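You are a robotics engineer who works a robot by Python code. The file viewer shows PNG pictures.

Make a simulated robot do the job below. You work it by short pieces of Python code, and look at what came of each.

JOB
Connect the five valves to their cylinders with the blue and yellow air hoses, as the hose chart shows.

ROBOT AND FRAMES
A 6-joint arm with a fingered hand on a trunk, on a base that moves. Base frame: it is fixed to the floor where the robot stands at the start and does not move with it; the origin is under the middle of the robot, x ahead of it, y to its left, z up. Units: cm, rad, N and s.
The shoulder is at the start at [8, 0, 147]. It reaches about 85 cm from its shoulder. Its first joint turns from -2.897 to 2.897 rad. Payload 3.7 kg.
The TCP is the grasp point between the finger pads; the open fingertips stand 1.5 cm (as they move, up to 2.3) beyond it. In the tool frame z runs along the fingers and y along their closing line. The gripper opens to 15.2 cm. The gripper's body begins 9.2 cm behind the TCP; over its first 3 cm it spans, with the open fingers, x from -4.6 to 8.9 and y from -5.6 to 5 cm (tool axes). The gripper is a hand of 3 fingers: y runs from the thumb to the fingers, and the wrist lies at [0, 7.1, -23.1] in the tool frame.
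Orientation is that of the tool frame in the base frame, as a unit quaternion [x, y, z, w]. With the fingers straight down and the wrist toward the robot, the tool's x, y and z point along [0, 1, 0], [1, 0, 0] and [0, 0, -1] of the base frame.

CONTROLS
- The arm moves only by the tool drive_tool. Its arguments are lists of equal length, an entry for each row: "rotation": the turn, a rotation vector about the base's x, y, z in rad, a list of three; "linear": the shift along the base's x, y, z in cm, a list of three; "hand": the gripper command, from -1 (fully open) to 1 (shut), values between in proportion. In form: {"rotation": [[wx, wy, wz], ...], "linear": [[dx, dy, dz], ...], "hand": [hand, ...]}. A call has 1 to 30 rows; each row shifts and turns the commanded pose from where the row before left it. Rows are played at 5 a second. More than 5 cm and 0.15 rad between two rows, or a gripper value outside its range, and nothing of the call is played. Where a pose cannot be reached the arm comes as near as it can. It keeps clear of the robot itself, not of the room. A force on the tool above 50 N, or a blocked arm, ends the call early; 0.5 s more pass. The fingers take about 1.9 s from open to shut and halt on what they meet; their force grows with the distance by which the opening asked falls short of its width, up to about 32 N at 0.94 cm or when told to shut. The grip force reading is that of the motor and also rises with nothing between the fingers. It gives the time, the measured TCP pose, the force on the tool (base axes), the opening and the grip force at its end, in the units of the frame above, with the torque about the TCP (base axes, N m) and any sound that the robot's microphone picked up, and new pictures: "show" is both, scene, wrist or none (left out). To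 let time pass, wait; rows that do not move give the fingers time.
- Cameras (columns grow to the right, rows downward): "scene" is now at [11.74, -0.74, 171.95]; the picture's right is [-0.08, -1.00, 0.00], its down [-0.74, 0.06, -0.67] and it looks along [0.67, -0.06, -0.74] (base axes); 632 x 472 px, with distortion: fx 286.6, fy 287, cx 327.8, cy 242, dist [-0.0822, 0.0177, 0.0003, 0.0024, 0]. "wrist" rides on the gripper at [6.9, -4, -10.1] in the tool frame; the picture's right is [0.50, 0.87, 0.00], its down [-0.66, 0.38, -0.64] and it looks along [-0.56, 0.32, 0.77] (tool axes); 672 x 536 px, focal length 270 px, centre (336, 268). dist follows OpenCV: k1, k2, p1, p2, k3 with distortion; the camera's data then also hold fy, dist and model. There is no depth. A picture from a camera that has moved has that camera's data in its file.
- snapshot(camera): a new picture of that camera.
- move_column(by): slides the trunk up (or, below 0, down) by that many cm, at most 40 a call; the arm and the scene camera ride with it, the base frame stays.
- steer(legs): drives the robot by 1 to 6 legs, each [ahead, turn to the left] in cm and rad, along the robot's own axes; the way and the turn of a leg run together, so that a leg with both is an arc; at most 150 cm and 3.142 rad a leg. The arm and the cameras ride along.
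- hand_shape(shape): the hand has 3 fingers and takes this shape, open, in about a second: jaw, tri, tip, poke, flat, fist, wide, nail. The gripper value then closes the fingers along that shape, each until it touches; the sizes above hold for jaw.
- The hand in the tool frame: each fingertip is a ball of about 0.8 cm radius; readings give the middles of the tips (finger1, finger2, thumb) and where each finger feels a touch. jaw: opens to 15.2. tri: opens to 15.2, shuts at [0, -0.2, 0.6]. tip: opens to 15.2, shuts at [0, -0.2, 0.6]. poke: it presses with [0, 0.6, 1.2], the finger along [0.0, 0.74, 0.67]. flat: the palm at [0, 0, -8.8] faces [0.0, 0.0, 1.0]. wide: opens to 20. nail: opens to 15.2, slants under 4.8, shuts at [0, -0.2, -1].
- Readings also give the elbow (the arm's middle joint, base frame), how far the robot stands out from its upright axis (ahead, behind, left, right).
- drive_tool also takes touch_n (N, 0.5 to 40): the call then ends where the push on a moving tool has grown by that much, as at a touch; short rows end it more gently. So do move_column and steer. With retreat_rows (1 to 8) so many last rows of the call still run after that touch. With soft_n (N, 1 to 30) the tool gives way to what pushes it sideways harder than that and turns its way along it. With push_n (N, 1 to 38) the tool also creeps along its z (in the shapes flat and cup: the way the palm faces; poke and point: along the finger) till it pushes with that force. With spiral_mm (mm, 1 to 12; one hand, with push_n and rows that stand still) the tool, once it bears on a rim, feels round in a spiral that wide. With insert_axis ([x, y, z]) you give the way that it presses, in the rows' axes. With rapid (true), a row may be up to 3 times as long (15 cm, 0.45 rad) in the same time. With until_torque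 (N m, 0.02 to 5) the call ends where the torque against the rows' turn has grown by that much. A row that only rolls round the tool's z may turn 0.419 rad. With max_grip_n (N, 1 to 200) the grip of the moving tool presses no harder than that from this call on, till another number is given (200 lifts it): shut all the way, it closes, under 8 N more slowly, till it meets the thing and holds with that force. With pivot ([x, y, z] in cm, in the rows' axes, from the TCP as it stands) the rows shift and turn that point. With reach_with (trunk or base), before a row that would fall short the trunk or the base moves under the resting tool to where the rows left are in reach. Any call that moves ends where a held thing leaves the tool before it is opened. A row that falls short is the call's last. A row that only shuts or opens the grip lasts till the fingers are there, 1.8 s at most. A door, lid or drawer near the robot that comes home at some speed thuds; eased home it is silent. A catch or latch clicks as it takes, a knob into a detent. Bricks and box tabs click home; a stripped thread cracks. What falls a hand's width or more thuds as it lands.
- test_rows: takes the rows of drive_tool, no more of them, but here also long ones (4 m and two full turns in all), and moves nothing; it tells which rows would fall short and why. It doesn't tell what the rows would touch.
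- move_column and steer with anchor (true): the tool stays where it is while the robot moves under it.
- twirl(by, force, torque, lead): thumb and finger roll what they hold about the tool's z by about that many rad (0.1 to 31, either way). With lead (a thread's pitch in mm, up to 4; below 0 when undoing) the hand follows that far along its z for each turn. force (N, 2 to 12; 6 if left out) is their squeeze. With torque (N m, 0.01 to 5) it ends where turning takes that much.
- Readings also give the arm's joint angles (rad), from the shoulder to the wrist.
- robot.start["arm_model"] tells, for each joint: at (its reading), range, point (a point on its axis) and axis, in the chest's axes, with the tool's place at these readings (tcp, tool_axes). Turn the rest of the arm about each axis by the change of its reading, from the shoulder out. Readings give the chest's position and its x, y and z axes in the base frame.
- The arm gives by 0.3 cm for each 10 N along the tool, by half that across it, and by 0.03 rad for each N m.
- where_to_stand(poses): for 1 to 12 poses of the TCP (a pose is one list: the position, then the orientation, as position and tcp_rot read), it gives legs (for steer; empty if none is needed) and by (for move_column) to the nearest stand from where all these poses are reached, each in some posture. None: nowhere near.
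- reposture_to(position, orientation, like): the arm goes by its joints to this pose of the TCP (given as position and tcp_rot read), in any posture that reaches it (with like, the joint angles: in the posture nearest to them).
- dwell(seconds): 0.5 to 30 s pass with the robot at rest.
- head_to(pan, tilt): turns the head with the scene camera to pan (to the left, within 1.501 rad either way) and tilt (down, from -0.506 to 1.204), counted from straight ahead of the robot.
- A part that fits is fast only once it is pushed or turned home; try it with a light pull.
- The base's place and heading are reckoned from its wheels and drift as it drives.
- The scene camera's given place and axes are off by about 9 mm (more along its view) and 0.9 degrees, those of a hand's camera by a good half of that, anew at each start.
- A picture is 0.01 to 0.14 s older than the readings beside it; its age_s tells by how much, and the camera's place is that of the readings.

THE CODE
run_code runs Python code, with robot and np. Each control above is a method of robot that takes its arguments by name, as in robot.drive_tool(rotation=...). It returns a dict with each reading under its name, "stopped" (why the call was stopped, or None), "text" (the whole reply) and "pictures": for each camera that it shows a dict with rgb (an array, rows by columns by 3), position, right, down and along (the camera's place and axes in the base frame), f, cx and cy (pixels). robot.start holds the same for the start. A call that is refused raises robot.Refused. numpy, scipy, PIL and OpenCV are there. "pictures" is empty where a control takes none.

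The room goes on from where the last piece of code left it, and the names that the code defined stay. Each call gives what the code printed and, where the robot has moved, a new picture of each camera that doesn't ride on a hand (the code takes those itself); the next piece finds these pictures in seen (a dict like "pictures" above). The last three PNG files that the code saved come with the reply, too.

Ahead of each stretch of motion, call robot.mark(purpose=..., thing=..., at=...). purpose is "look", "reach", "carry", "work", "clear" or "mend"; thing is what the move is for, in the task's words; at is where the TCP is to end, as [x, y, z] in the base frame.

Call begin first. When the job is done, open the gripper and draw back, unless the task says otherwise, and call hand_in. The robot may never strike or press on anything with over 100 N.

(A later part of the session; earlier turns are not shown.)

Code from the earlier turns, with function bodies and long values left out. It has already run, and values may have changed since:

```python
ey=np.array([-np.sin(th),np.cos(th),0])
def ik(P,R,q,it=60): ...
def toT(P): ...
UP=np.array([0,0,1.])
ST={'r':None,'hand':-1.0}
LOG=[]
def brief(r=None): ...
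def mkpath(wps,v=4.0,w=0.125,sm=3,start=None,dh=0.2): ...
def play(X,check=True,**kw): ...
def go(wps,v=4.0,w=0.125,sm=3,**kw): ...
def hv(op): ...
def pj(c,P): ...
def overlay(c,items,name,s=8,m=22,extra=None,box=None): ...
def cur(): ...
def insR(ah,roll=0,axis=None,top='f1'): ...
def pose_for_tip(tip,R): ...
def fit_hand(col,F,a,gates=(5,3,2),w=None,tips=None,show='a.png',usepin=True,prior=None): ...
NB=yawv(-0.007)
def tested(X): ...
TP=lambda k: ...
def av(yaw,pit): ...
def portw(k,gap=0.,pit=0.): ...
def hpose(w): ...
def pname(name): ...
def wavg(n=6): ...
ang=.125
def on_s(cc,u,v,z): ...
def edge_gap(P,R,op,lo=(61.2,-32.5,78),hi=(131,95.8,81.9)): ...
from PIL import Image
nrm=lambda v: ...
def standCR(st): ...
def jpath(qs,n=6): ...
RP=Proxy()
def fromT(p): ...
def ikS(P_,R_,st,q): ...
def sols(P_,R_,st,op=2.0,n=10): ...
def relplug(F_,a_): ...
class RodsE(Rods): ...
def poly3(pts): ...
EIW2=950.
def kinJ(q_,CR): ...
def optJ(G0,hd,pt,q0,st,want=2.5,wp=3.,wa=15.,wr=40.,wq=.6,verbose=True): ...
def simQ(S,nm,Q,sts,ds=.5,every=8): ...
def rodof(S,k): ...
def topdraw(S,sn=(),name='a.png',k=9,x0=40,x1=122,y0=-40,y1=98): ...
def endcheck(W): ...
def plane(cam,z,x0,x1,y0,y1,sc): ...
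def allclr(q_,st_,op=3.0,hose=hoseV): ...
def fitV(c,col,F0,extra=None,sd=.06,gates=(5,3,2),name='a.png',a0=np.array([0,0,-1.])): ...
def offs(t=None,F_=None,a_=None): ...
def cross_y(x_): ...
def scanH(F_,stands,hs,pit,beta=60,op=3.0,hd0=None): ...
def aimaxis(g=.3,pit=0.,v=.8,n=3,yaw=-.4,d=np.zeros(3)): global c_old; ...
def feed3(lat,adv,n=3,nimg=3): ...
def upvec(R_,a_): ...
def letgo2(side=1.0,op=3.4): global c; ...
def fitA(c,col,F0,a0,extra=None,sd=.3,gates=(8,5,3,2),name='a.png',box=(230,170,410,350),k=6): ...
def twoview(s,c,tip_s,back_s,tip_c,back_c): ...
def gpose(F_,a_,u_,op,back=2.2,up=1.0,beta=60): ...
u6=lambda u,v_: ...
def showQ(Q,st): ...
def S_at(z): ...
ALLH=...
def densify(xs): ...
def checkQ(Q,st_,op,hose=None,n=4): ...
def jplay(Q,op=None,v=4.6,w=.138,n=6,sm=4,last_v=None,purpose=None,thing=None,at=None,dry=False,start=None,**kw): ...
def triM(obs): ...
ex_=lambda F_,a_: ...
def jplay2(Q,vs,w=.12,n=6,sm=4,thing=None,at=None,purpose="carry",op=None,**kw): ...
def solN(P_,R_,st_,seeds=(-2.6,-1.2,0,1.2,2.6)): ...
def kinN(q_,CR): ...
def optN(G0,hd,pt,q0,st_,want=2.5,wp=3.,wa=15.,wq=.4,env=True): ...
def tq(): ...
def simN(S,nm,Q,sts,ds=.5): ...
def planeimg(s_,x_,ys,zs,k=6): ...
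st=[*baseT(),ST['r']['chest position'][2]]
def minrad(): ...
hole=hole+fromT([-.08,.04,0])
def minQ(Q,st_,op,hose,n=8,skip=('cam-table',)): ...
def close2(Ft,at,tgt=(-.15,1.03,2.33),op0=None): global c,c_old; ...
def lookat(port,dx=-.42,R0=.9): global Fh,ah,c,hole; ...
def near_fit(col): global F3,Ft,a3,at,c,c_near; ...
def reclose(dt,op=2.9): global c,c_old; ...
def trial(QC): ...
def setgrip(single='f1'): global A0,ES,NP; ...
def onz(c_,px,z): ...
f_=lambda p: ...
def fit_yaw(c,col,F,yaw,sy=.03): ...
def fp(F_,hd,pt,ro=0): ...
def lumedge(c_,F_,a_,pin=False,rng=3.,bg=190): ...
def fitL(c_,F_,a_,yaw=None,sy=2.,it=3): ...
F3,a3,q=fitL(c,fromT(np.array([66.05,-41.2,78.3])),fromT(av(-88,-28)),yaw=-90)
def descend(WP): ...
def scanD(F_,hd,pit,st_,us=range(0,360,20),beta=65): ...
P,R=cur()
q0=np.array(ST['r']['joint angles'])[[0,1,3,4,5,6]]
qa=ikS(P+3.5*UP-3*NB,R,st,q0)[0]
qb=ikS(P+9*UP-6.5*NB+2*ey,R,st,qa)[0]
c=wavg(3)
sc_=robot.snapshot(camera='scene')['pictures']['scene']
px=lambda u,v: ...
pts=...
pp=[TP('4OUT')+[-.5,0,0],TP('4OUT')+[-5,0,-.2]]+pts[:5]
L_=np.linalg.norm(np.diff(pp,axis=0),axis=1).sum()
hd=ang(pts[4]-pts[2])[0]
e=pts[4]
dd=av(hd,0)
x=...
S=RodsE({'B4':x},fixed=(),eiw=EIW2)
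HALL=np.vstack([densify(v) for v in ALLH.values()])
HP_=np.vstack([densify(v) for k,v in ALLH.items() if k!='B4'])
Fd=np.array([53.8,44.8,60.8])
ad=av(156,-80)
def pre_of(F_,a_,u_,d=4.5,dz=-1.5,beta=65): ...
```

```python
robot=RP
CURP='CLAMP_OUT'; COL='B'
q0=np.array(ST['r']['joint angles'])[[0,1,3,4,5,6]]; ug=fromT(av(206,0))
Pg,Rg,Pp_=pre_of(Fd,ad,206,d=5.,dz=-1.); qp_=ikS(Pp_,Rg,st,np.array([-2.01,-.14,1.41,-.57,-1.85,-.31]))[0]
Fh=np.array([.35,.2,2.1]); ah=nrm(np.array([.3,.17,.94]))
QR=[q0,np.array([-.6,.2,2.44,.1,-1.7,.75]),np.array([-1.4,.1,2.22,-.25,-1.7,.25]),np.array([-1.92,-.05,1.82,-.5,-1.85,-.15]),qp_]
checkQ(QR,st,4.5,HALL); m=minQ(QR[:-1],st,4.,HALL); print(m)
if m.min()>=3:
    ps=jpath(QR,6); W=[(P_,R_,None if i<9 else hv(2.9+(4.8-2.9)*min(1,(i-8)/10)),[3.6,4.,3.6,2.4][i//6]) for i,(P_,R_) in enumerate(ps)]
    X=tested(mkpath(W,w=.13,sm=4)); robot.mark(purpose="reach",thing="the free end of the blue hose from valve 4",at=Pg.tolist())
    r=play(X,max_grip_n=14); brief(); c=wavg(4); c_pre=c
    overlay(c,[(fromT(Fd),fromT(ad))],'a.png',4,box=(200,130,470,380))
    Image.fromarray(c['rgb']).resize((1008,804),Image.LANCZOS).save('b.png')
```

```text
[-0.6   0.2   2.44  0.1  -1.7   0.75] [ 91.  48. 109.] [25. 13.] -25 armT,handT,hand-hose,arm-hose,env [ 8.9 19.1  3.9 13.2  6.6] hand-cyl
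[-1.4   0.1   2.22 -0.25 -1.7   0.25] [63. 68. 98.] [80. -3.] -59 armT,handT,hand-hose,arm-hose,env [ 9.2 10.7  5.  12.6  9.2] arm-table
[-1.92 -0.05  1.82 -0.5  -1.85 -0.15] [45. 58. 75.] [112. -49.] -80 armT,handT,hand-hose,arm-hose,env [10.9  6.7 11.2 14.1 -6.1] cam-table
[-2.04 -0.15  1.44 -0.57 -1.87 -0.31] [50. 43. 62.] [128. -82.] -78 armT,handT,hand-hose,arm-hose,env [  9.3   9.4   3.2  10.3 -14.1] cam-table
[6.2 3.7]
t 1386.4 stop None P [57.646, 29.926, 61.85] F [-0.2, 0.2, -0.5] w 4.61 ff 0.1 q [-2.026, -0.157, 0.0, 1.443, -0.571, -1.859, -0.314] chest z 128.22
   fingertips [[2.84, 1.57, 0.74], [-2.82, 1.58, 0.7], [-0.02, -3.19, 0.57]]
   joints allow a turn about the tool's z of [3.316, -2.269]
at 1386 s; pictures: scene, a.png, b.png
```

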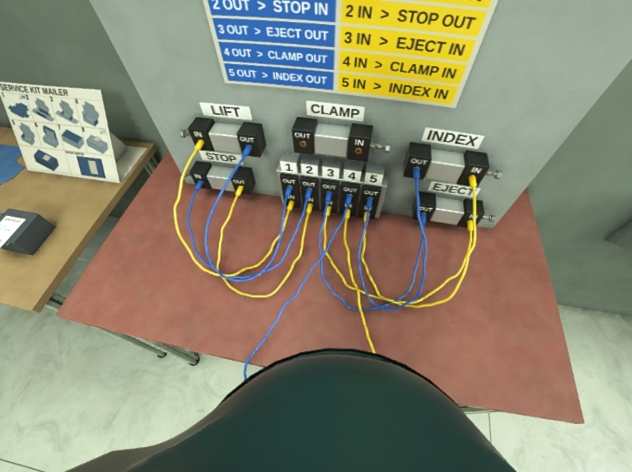

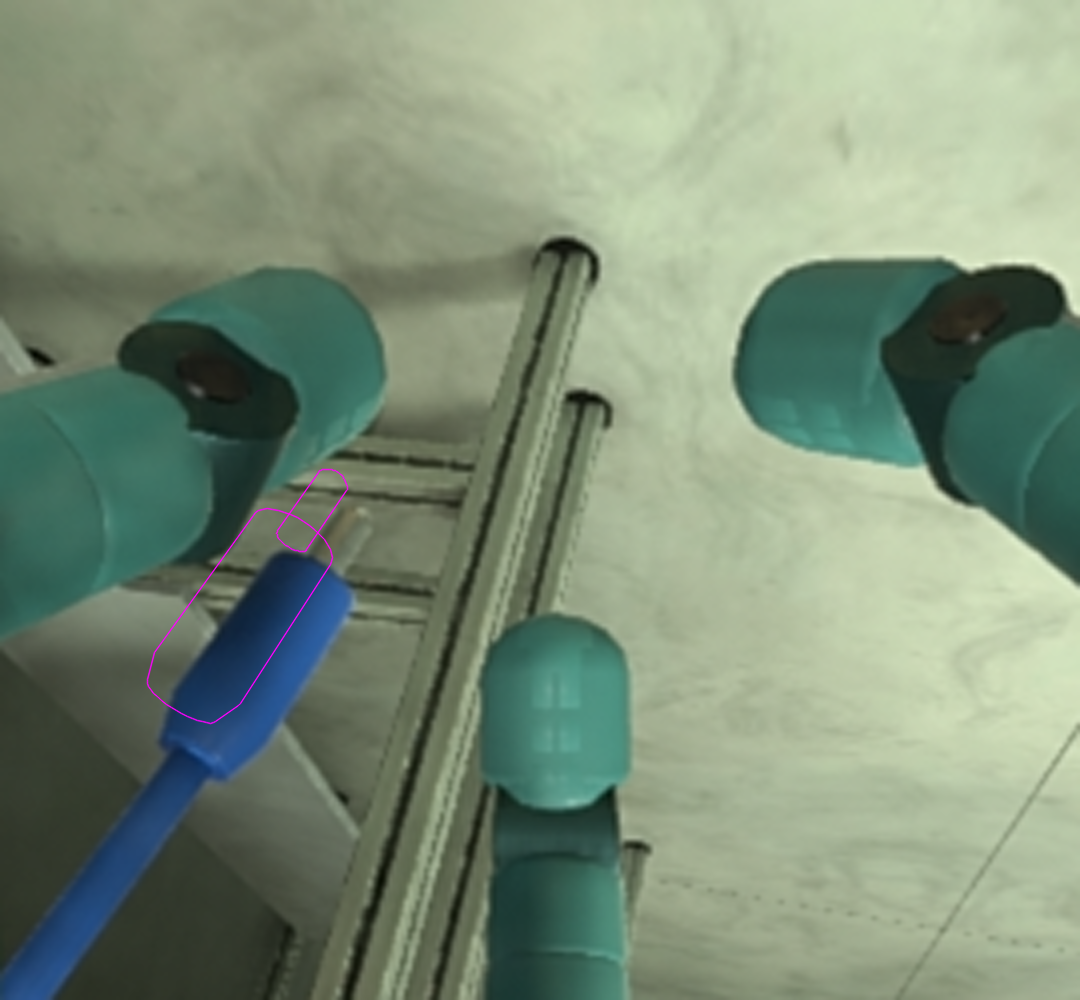

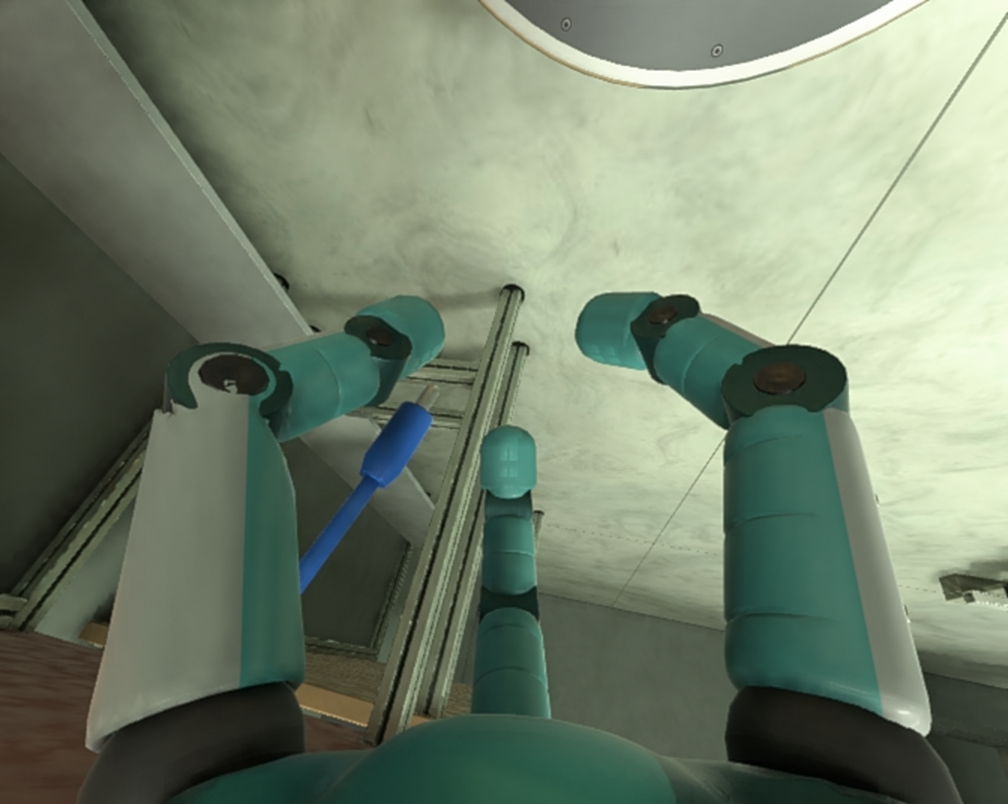

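```python
robot=RP
F0_=fromT(Fd); dep=(F0_-c['position'])@c['along']; F0_=F0_+dep/270*(5.5*np.array(c['right'])+11*np.array(c['down']))
F2,a2=fitA(c,'B',toT(F0_),ad,sd=.12,gates=(8,5,3,2,2),box=(215,235,325,345),k=9)
tip_c=pj(c,F2+1.3*a2)[0]; bk_c=pj(c,F2-2.86*a2)[0]; relplug(F2,a2)
for b_ in (65,60):
    Pg,Rg=gpose(F2,a2,ug,3.3,back=2.15,up=1.2,beta=b_); print(b_,ikS(Pg,Rg,st,qp_),edge_gap(Pg,Rg,3.3),toT(Pg-cur()[0]))
```

```text
[53.18 44.72 61.55] [-0.18  0.06 -0.98] [163. -79.] 141 34
left -0.48 up -2.83 back -0.19 beta 63.5 skew 0.1
65 (array([-1.81, -0.17,  1.54, -0.66, -1.8 , -0.55]), np.float64(0.0), 'cam-table', np.float64(-12.2)) (np.float64(6.08), 27) [4.11 2.29 1.93]
60 (array([-1.89, -0.16,  1.48, -0.69, -1.83, -0.43]), np.float64(0.0), 'cam-table', np.float64(-12.9)) (np.float64(7.09), 27) [4.09 2.3  1.81]
at 1386 s; pictures: a.png
```

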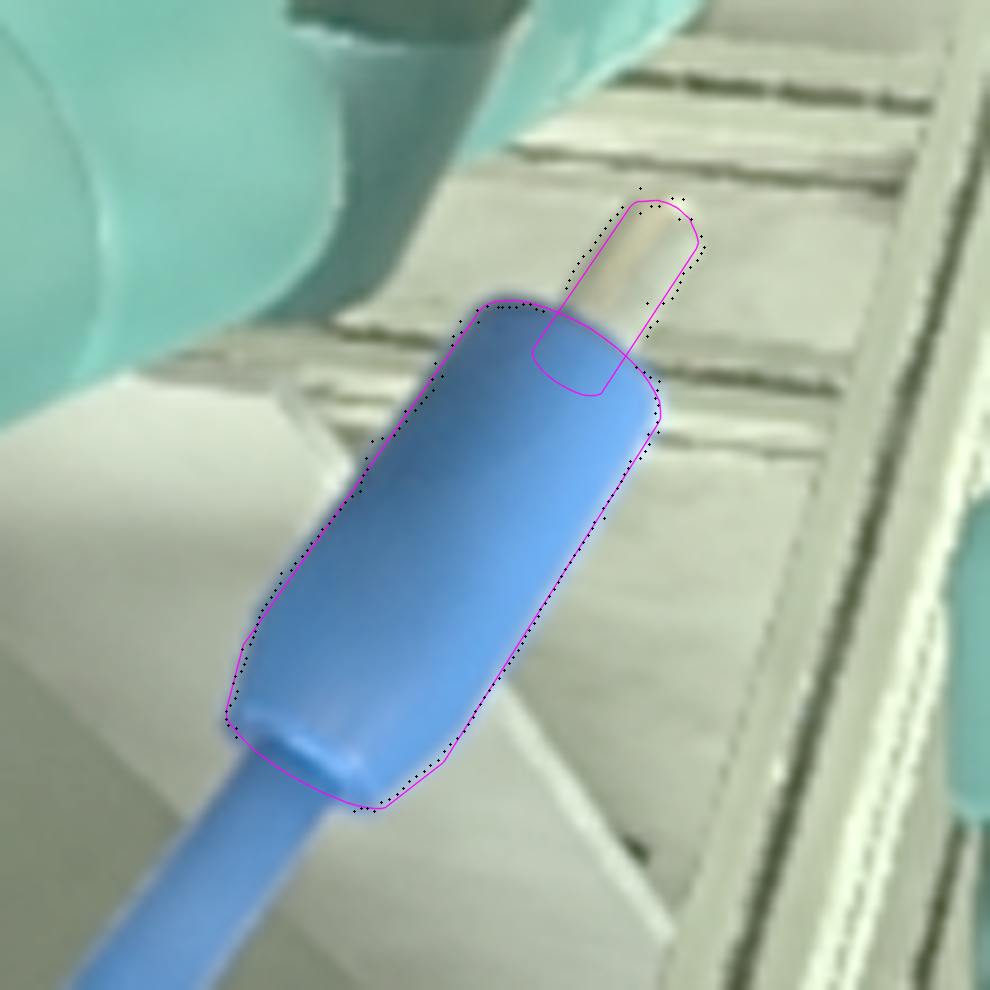

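```python
robot=RP
Pg,Rg=gpose(F2,a2,ug,3.3,back=2.15,up=1.2,beta=62); uu=upvec(Rg,a2)
robot.mark(purpose="reach",thing="the free end of the blue hose from valve 4",at=Pg.tolist())
r=go([(Pg+2.6*uu,Rg,None,1.2),(Pg+.6*uu,Rg,hv(4.2),1.),(Pg,Rg,hv(3.3),.7)],sm=2); brief()
near_fit('B')
try:
    F4,a4,q=fitL(c,F3,a3); relplug(F4,a4)
except Exception as e: print('noL',e)
```

```text
t 1388.3 stop None P [62.125, 31.457, 63.78] F [-0.2, 0.2, -0.7] w 3.32 ff 0.1 q [-1.85, -0.159, 0.0, 1.51, -0.689, -1.82, -0.49] chest z 128.22
   fingertips [[1.8, 1.09, 0.48], [-1.91, 1.08, 0.46], [0.03, -2.33, 0.55]]
   joints allow a turn about the tool's z of [3.665, -2.094]
[53.18 44.68 61.63] [-0.15  0.09 -0.98] [149. -80.] 144 26
left 0.12 up 1.08 back 2.09 beta 64.1 skew -1.2
[53.03 44.97 60.16] [0.01, 0.01]
[53.64 44.46 64.4 ] [0.01, 0.01]
length 4.31
left 0.06 up 0.99 back 2.11 beta 64.8 skew -1.7
[ 53.18  44.68  61.63 149.41 -79.67   0.  ] 0 0 rms 0.0
left 0.12 up 1.08 back 2.09 beta 64.1 skew -1.2
at 1388 s; pictures: scene, a.png
```

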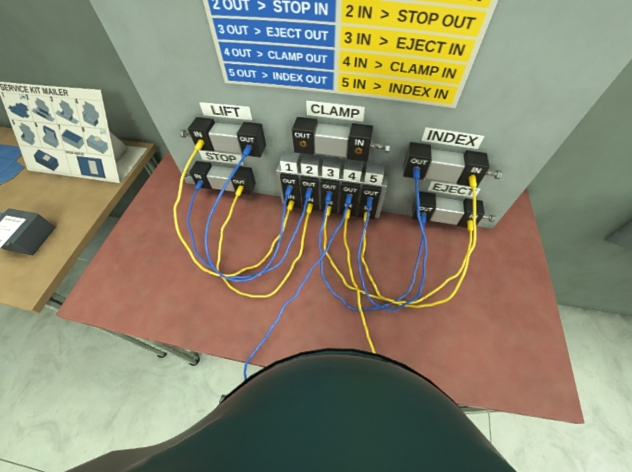

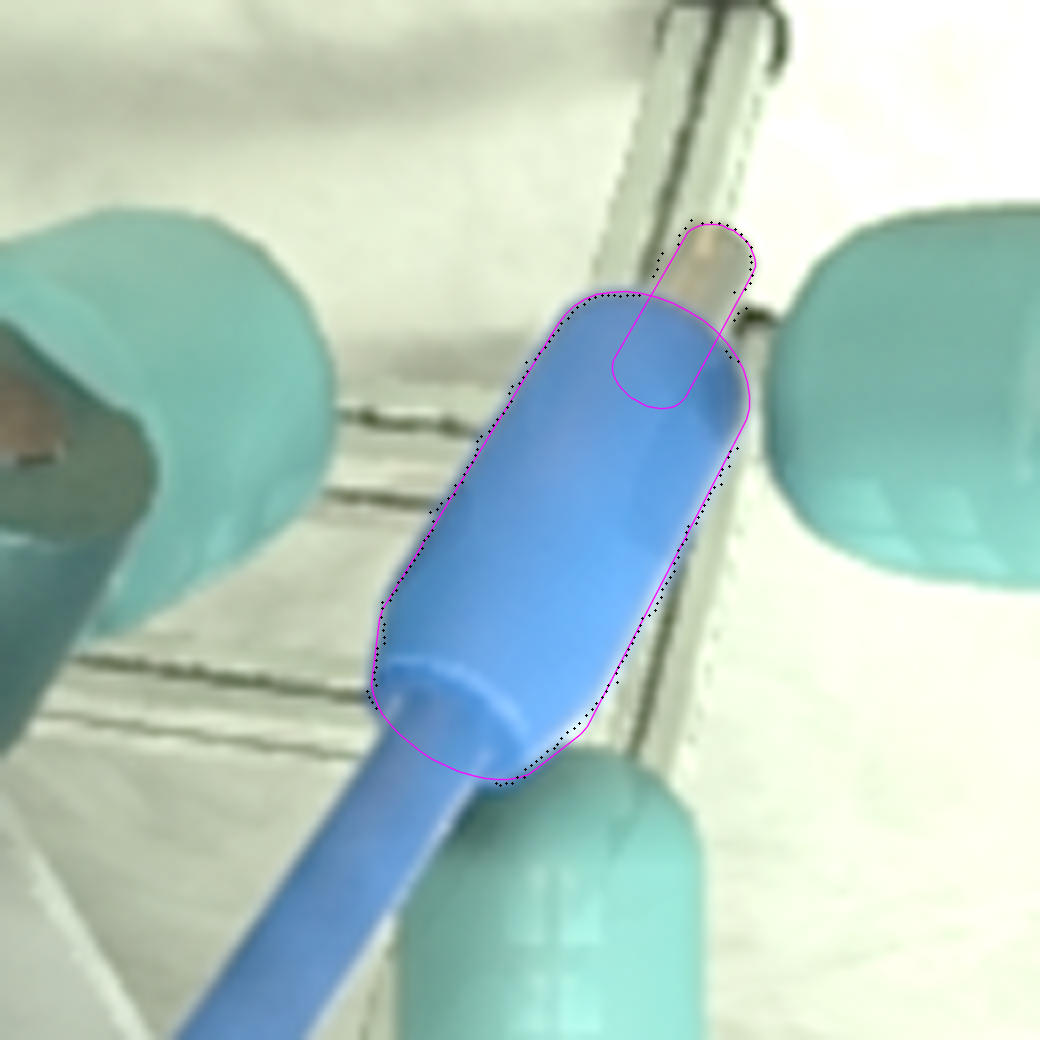

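```python
robot=RP
close2(F3,a3,tgt=(-.12,1.17,2.2))
```

```text
left 0.12 up 1.08 back 2.09 beta 64.1 skew -1.2
shift [ 0.2  -0.18  0.07]
t 1390.0 stop None P [62.281, 31.089, 63.85] F [-0.7, 0.19, 0.3] w 2.06 ff 13.5 q [-1.843, -0.166, 0.0, 1.522, -0.693, -1.819, -0.497] chest z 128.22
   mean force [0.15, -0.31, 0.28]
   fingertips [[1.02, 0.63, 0.23], [-1.07, 0.64, 0.35], [0.02, -1.49, 0.42]]
   touch [[0.62, 0.14, 0.43], [-0.51, 0.22, 0.24], [0.01, -0.87, 0.3]]
   joints allow a turn about the tool's z of [3.665, -2.094]
rad [1.2  1.25 1.49] dir [[-0.4, -0.49, 0.2], [0.56, -0.42, -0.11], [-0.01, 0.62, -0.12]] ff 13.5
inhand F [0.9  0.07 1.88] a [0.5  0.15 0.85] beta 59.0 lat 7.0 d [1.21 1.29 1.29] back [1.26 2.21 1.92] n 48 29 rms 0.48
d23 2.39 offset(touch) 0.3 offset(fit) 0.5 top 1.2 True
world [53.49 44.31 61.76] [-155.24  -79.43]
[0.5  0.54 0.83] [1.26 2.21 1.92]
at 1390 s; pictures: scene, a.png
```

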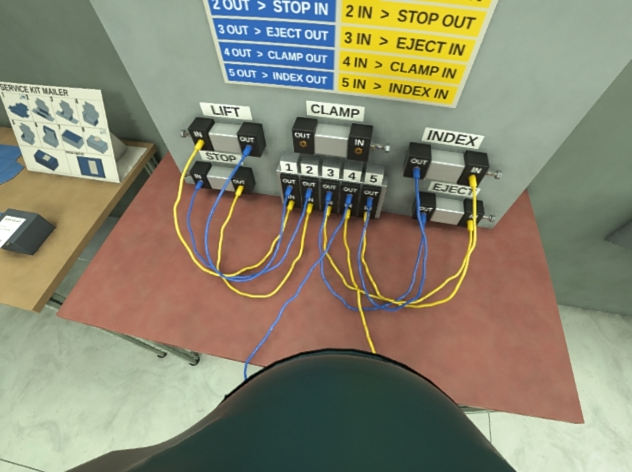

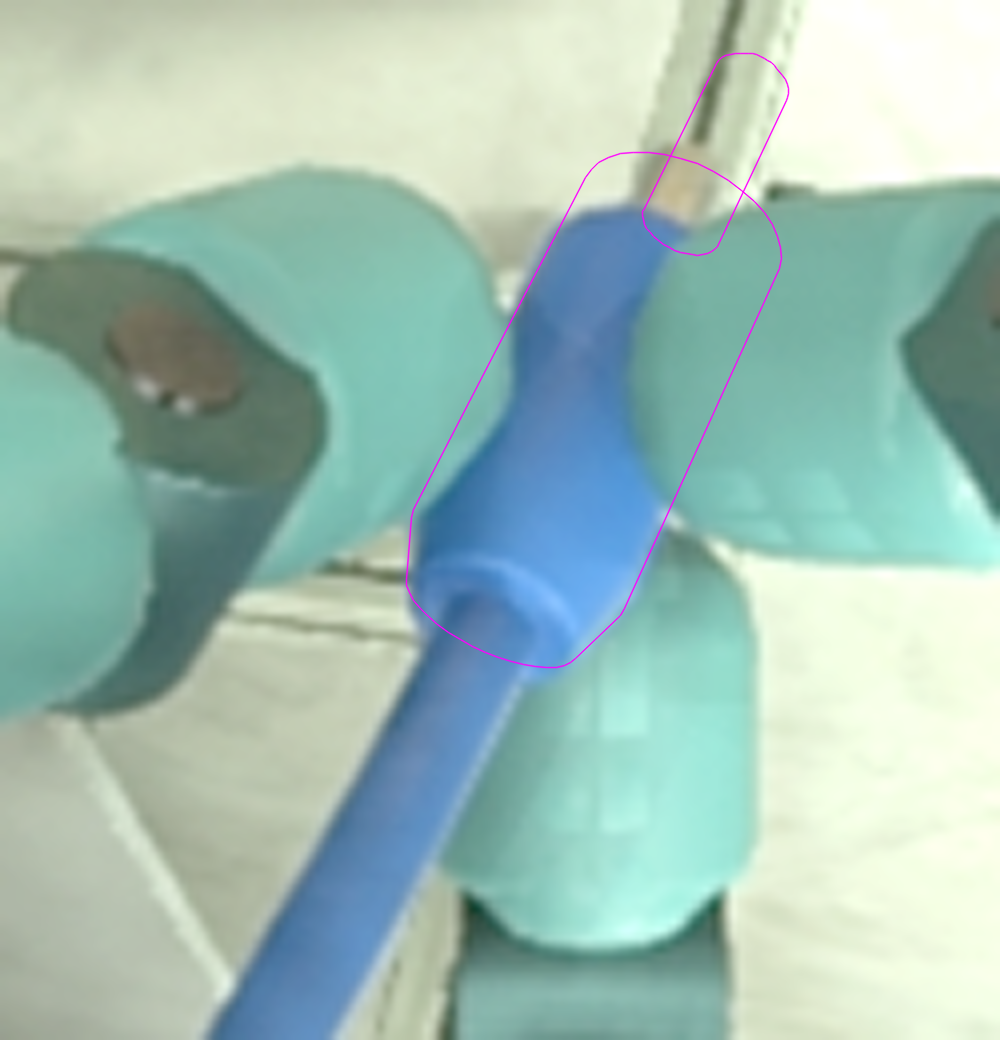

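```python
robot=RP
Fh,ah=fit_hand(COL,np.array([.36,.15,2.05]),nrm(np.array([.24,.2,.95])),gates=(4,3,2),show='b.png',prior=.2,usepin=False)
q0=np.array(ST['r']['joint angles'])[[0,1,3,4,5,6]]
ah_=ah.copy(); ah=nrm(ah+np.array([-.08,-.03,0]))
wE=portw('CLAMP_OUT',3.8,-1.5)+[-.4,.1,1.,0,0]; PE,RE=hpose(wE); qE=ikS(PE,RE,st,np.array([-.19,.23,2.33,.48,-1.49,.99])); print(qE); qE=qE[0]
P2,R2=hpose(wE+[-5.5,5,1,2,-3]); q2=ikS(P2,R2,st,qE); print(q2); q2=q2[0]
def trial(QC,nm='B4',port='4OUT',fx=('Y3','B3','B1','Y1')):
    H={nm:ALLH[nm]}; H.update({k:ALLH[k] for k in fx})
    S=RodsE(H,fixed=fx,eiw=EIW2); S.clamp(nm+'L',TP(port)-np.array([.5,0,0]),np.array([1.,0,0]))
    G,a_,ro=kinJ(QC[0],standCR(st)); S.clamp(nm+'R',G+2*a_,a_)
    for i in range(20): S.step()
    sn=simQ(S,nm+'R',QC,[st]*len(QC)); checkQ(QC,st,1.3,HP_); print(minQ(QC[:-1],st,1.3,HP_)); return S,sn
QC=[q0,np.array([-1.80,-.2,1.88,-.6,-1.68,.05]),np.array([-1.48,-.08,2.25,-.1,-1.5,.7]),np.array([-1.03,.14,2.36,.1,-1.5,1.05]),q2,qE]
S,sn=trial(QC); topdraw(S,sn)
```

```text
inhand F [0.26 0.14 2.03] a [0.2  0.19 0.96] beta 74.3 lat -3.7 d [1.37 1.28 1.29] back [1.48 1.79 1.91] n 53 0 rms 0.28
(array([-0.22,  0.28,  2.33,  0.42, -1.58,  1.07]), np.float64(0.0), 'hand-cyl', np.float64(2.3))
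(array([-0.43,  0.28,  2.46,  0.29, -1.72,  1.23]), np.float64(0.0), 'hand-cyl', np.float64(7.7))
1 [54. 56. 75.] [ 82. -35.] load [ 20.  -5. -17.  55.  72.] tail [105.8  25.3  92.1] [0. 0.]
2 [59. 64. 93.] [61. -4.] load [ -6. -31. -42. 197. 220.] tail [105.8  25.3  92.1] [0. 0.]
3 [ 77.  62. 105.] [30.  1.] load [ -3. -28. -43. 245. 212.] tail [105.8  25.3  92.1] [0. 0.]
4 [ 93.  42. 110.] [ 2. -5.] load [ -2.  -7. -42. 242.  72.] tail [105.8  25.3  92.1] [0. 0.]
5 [ 99.  37. 109.] [-0. -1.] load [ -3.   8. -35. 202. -78.] tail [105.8  25.3  92.1] [0. 0.]
[-1.8  -0.2   1.88 -0.6  -1.68  0.05] [54. 56. 75.] [ 82. -35.] -97 armT,handT,hand-hose,arm-hose,env [  9.4   5.   22.7  14.5 -12.1] cam-table
[-1.48 -0.08  2.25 -0.1  -1.5   0.7 ] [59. 64. 93.] [61. -4.] -39 armT,handT,hand-hose,arm-hose,env [10.2  4.1 19.9 15.  -5. ] cam-table
[-1.03  0.14  2.36  0.1  -1.5   1.05] [ 77.  62. 105.] [30.  1.] -10 armT,handT,hand-hose,arm-hose,env [ 9.4 10.4 11.1 17.9  9.4] arm-table
[-0.43  0.28  2.46  0.29 -1.72  1.23] [ 93.  42. 110.] [ 2. -5.] 0 armT,handT,hand-hose,arm-hose,env [ 9.3 21.5  4.8 17.   7.8] hand-cyl
[-0.22  0.28  2.33  0.42 -1.58  1.07] [ 99.  37. 109.] [-0. -1.] 0 armT,handT,hand-hose,arm-hose,env [10.2 24.3  8.2 14.8  2.4] hand-cyl
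[4.1 4.6]
at 1390 s; pictures: b.png, a.png
```

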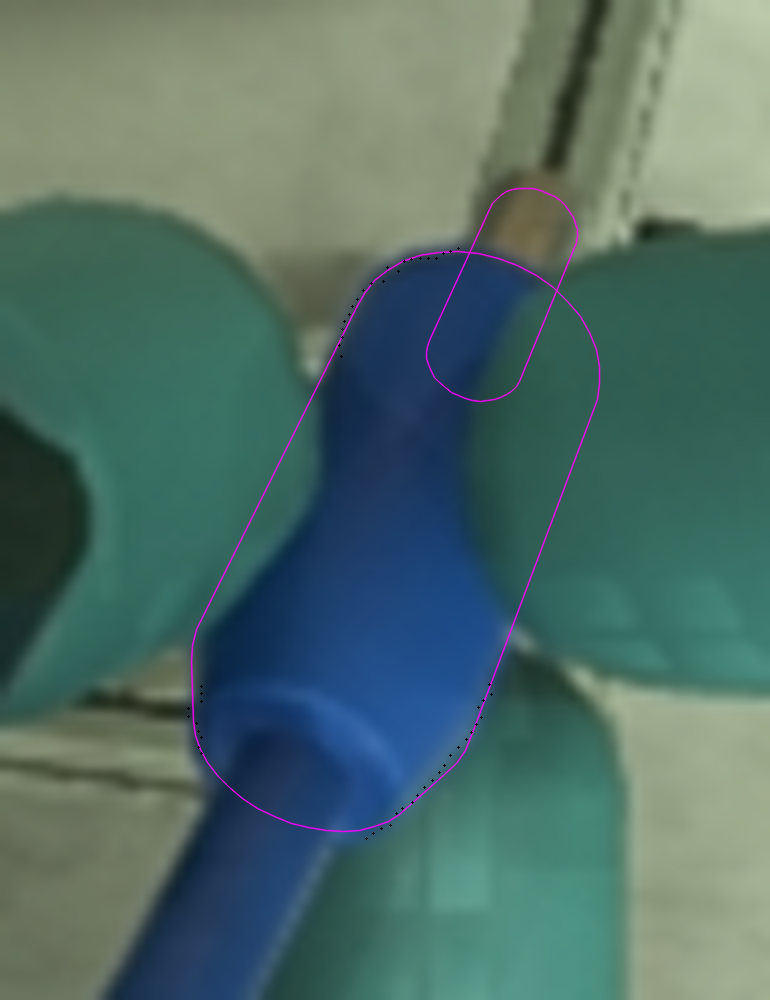

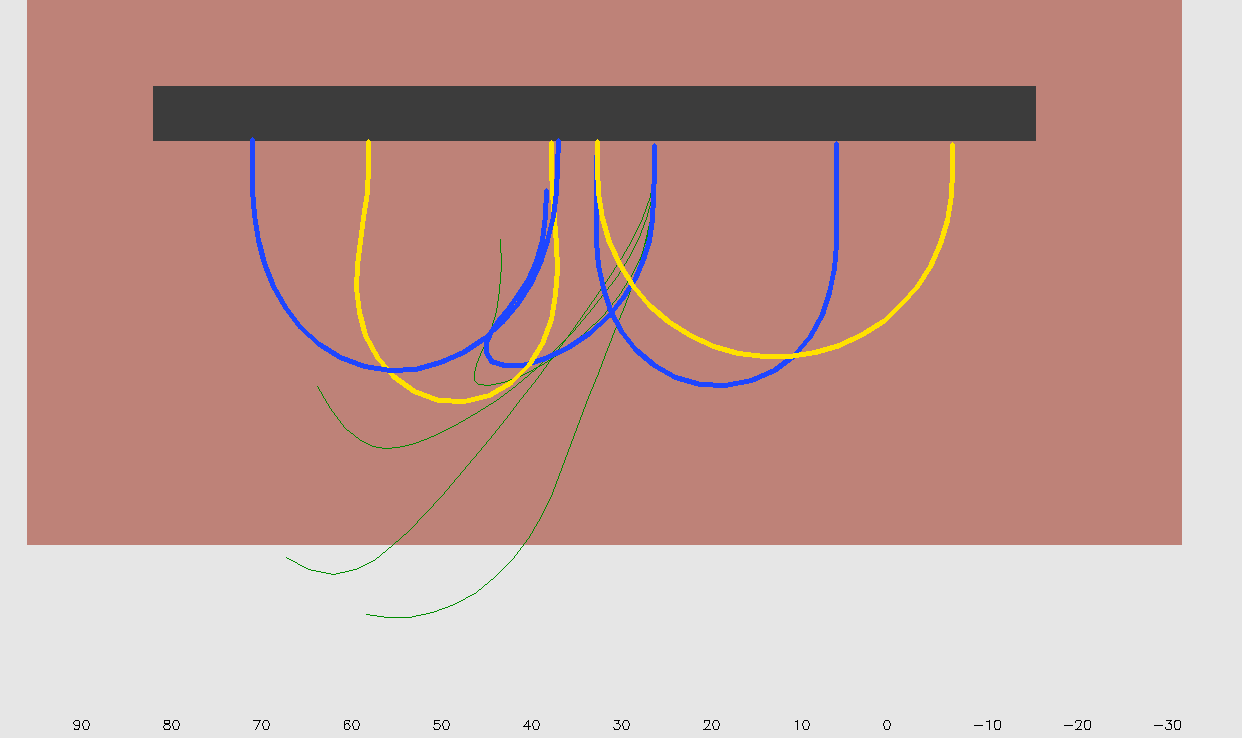

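```python
robot=RP
QD_=list(QC); QD_[2]=optJ(np.array([59,62.5,94.]),69,0,QC[2],st,wr=200,wq=2.); QD_[3]=optJ(np.array([77,58,106.]),37,4,QC[3],st,wr=200,wq=2.)
checkQ(QD_,st,1.3,HP_); m=minQ(QD_[:-1],st,1.3,HP_); print(m)
Quse=QD_ if m.min()>=3 else QC
ST['hand']=1.
r=jplay2(Quse,[2.,2.5,2.8,2.6,1.6],thing=pname('CLAMP_OUT')); tq()
lookat('CLAMP_OUT')
```

```text
[-1.49 -0.17  2.31 -0.17 -1.45  0.55] [58.8 62.5 94. ] [66.  0.] -48
[-0.98  0.06  2.48  0.12 -1.57  0.9 ] [ 76.7  58.4 105.9] [34.  5.] -17
[-1.8  -0.2   1.88 -0.6  -1.68  0.05] [54. 56. 75.] [ 82. -35.] -97 armT,handT,hand-hose,arm-hose,env [  9.4   5.   22.7  14.5 -12.1] cam-table
[-1.49 -0.17  2.31 -0.17 -1.45  0.55] [59. 63. 94.] [66.  0.] -48 armT,handT,hand-hose,arm-hose,env [10.2  4.4 20.4 14.5 -5.2] cam-table
[-0.98  0.06  2.48  0.12 -1.57  0.9 ] [ 77.  58. 106.] [34.  5.] -17 armT,handT,hand-hose,arm-hose,env [ 9.4 10.5 11.6 16.1  9.4] arm-table
[-0.43  0.28  2.46  0.29 -1.72  1.23] [ 93.  42. 110.] [ 2. -5.] 0 armT,handT,hand-hose,arm-hose,env [ 9.1 21.4  5.5 17.   7.8] hand-cyl
[-0.22  0.28  2.33  0.42 -1.58  1.07] [ 99.  37. 109.] [-0. -1.] 0 armT,handT,hand-hose,arm-hose,env [10.2 24.3  8.2 14.8  2.4] hand-cyl
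[4.2 5.4]
rows 43
t 1399.7 stop None P [104.439, 13.914, 108.72] F [-0.3, 0.3, 0.7] w 1.96 ff 14.1 q [-0.225, 0.279, 0.0, 2.33, 0.419, -1.574, 1.08] chest z 128.22
   fingertips [[1.02, 0.63, 0.23], [-1.05, 0.6, 0.44], [0.02, -1.49, 0.42]]
   touch [[0.61, 0.22, 0.48], [-0.6, 0.2, 0.37], [-0.04, -1.03, 0.32]]
   joints allow a turn about the tool's z of [1.396, -0.698]
rad [1.2  1.21 1.49] dir [[-0.41, -0.41, 0.25], [0.45, -0.4, -0.07], [-0.06, 0.46, -0.1]] ff 14.1
inhand F [0.34 0.06 2.15] a [0.21 0.14 0.97] beta 75.5 lat -1.0 d [1.34 1.29 1.29] back [1.64 1.87 1.96] n 43 19 rms 0.43
hole [105.96  37.22 107.83] [-0.42  0.02  0.28] tip-hole [-4.06  0.42  0.84] axis [1.   0.05 0.04]
at 1400 s; pictures: scene, a.png, b.png
```

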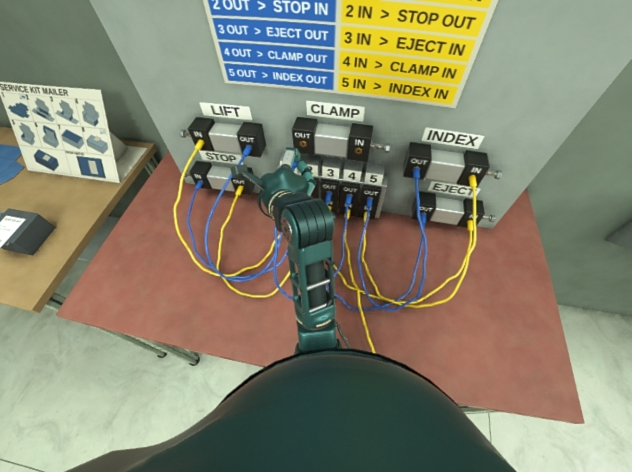

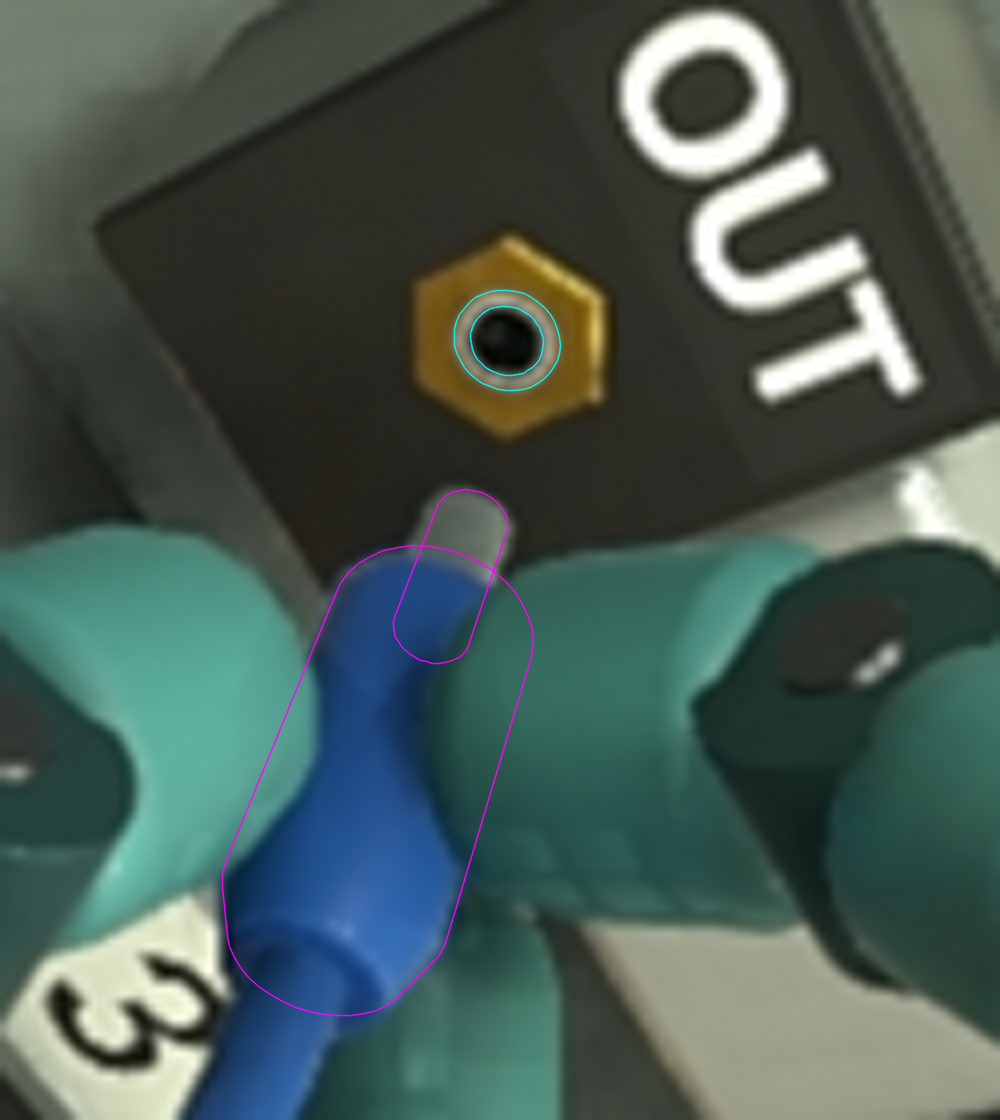

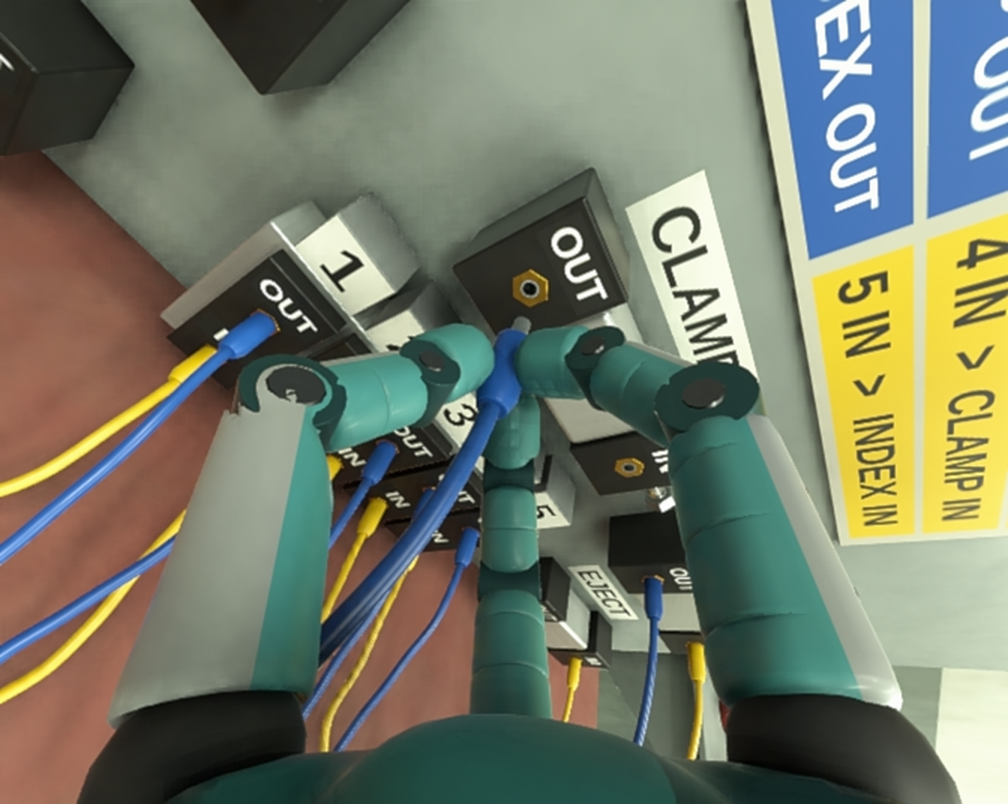

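```python
robot=RP
Ri=insR(ah,0.,fromT(av(-.4,-1.)))
robot.mark(purpose="carry",thing=pname(CURP),at=pose_for_tip(hole-.35*NB,Ri).tolist())
aimaxis(.35,-1.)
```

```text
t 1401.2 stop None P [107.974, 12.872, 108.27] F [0.21, -0.4, -0.1] w 1.97 ff 14.3 q [-0.229, 0.372, 0.0, 2.192, 0.365, -1.567, 1.114] chest z 128.22
   fingertips [[1.02, 0.63, 0.23], [-1.05, 0.6, 0.44], [0.02, -1.49, 0.42]]
   touch [[0.58, 0.22, 0.59], [-0.61, 0.2, 0.3], [0.01, -0.9, 0.3]]
   joints allow a turn about the tool's z of [1.396, -0.873]
inhand F [0.3  0.04 2.1 ] a [0.21 0.14 0.97] beta 75.3 lat -1.0 d [1.38 1.27 1.27] back [1.57 1.81 1.9 ] n 45 0 rms 0.26
t 1401.2 hole [105.96  37.28 107.85] px [348.72 209.85] tip-hole [-0.46 -0.02  0.06] px [-0.72  4.81] axis [ 1.   -0.01 -0.01] F [ 0.3  -0.34 -0.1 ]
d23 2.35 offset(touch) 0.26 offset(fit) 0.49 top 1.2 True
[0.49 0.63 0.83]
at 1401 s; pictures: scene, a.png
```

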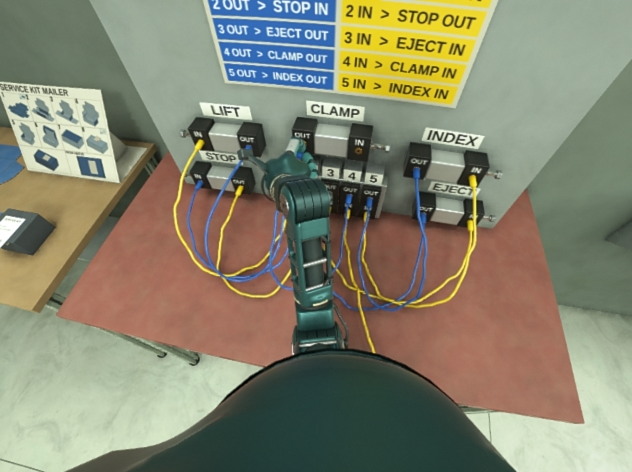

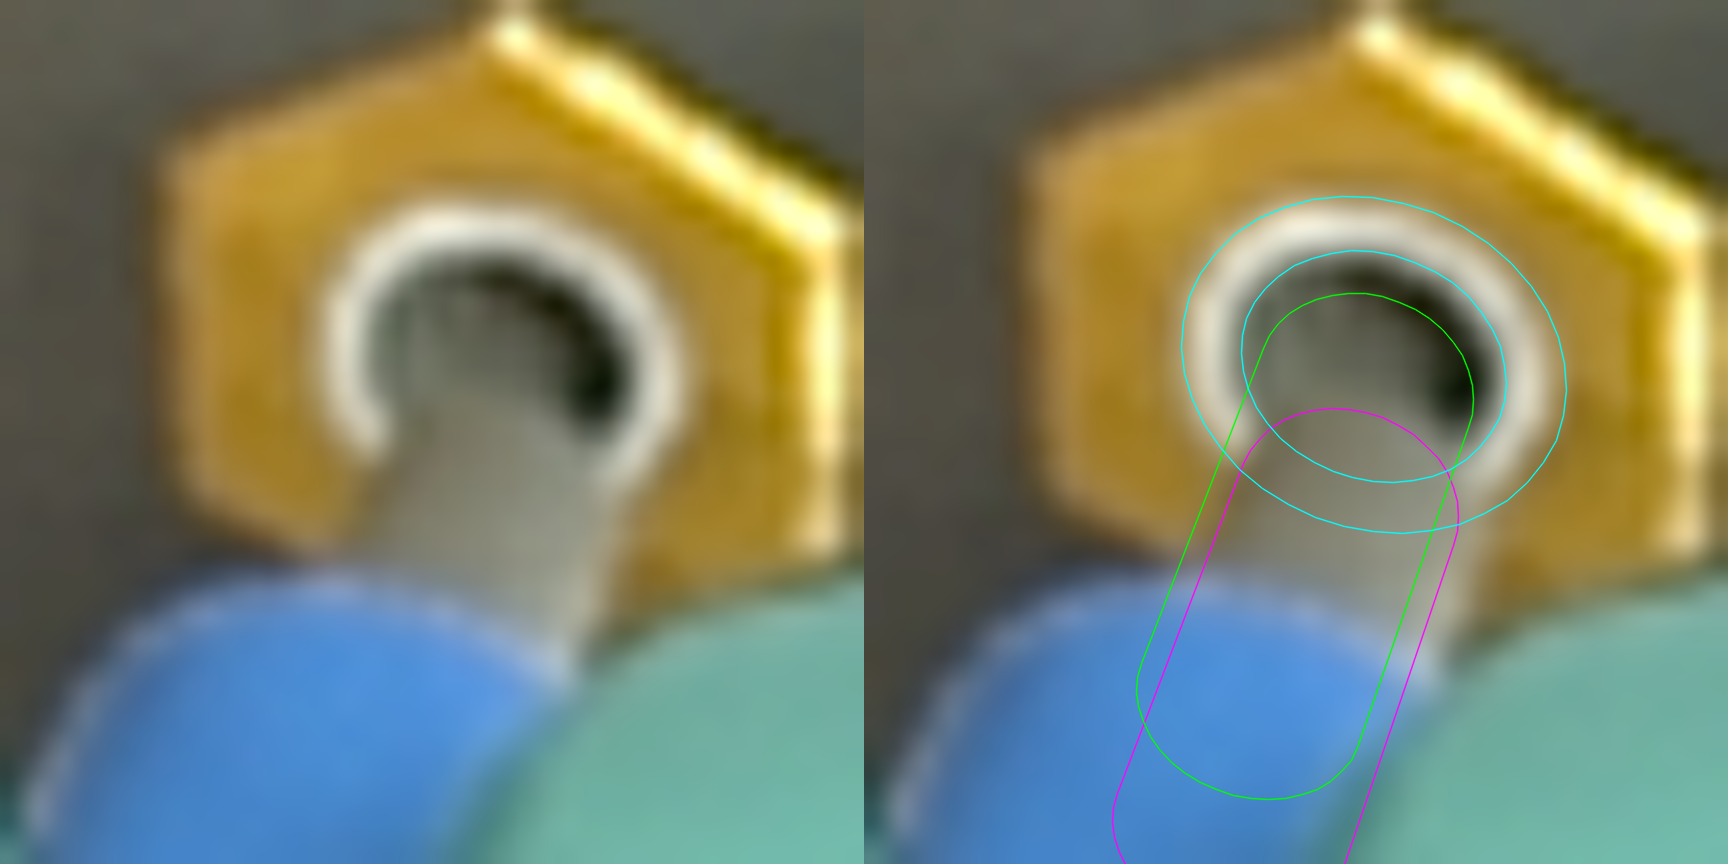

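```python
robot=RP
robot.mark(purpose="work",thing="plug in: "+pname(CURP),at=(cur()[0]+.7*NB).tolist())
feed3((.04,-.10),.74)
```

```text
t 1402.5 stop None P [108.637, 12.651, 108.12] F [-2.0, -0.23, 0.2] w 1.95 ff 14.3 q [-0.223, 0.384, 0.0, 2.161, 0.368, -1.55, 1.103] chest z 128.22
   fingertips [[1.02, 0.63, 0.23], [-1.05, 0.6, 0.44], [0.02, -1.49, 0.42]]
   touch [[0.65, 0.17, 0.53], [-0.6, 0.2, 0.34], [0.03, -0.86, 0.4]]
   joints allow a turn about the tool's z of [1.396, -0.873]
inhand F [0.29 0.06 2.08] a [0.21 0.16 0.97] beta 75.2 lat -1.8 d [1.37 1.27 1.27] back [1.54 1.77 1.9 ] n 46 0 rms 0.24
t 1402.5 hole [105.96  37.18 107.89] px [348.41 217.39] tip-hole [ 0.25 -0.03 -0.07] px [ 0.08 -1.86] axis [ 1.   -0.02 -0.01] F [-1.89 -0.68  0.2 ]
d23 2.35 offset(touch) 0.26 offset(fit) 0.5 top 1.2 True
[0.5  0.63 0.82]
at 1403 s; pictures: scene, a.png
```

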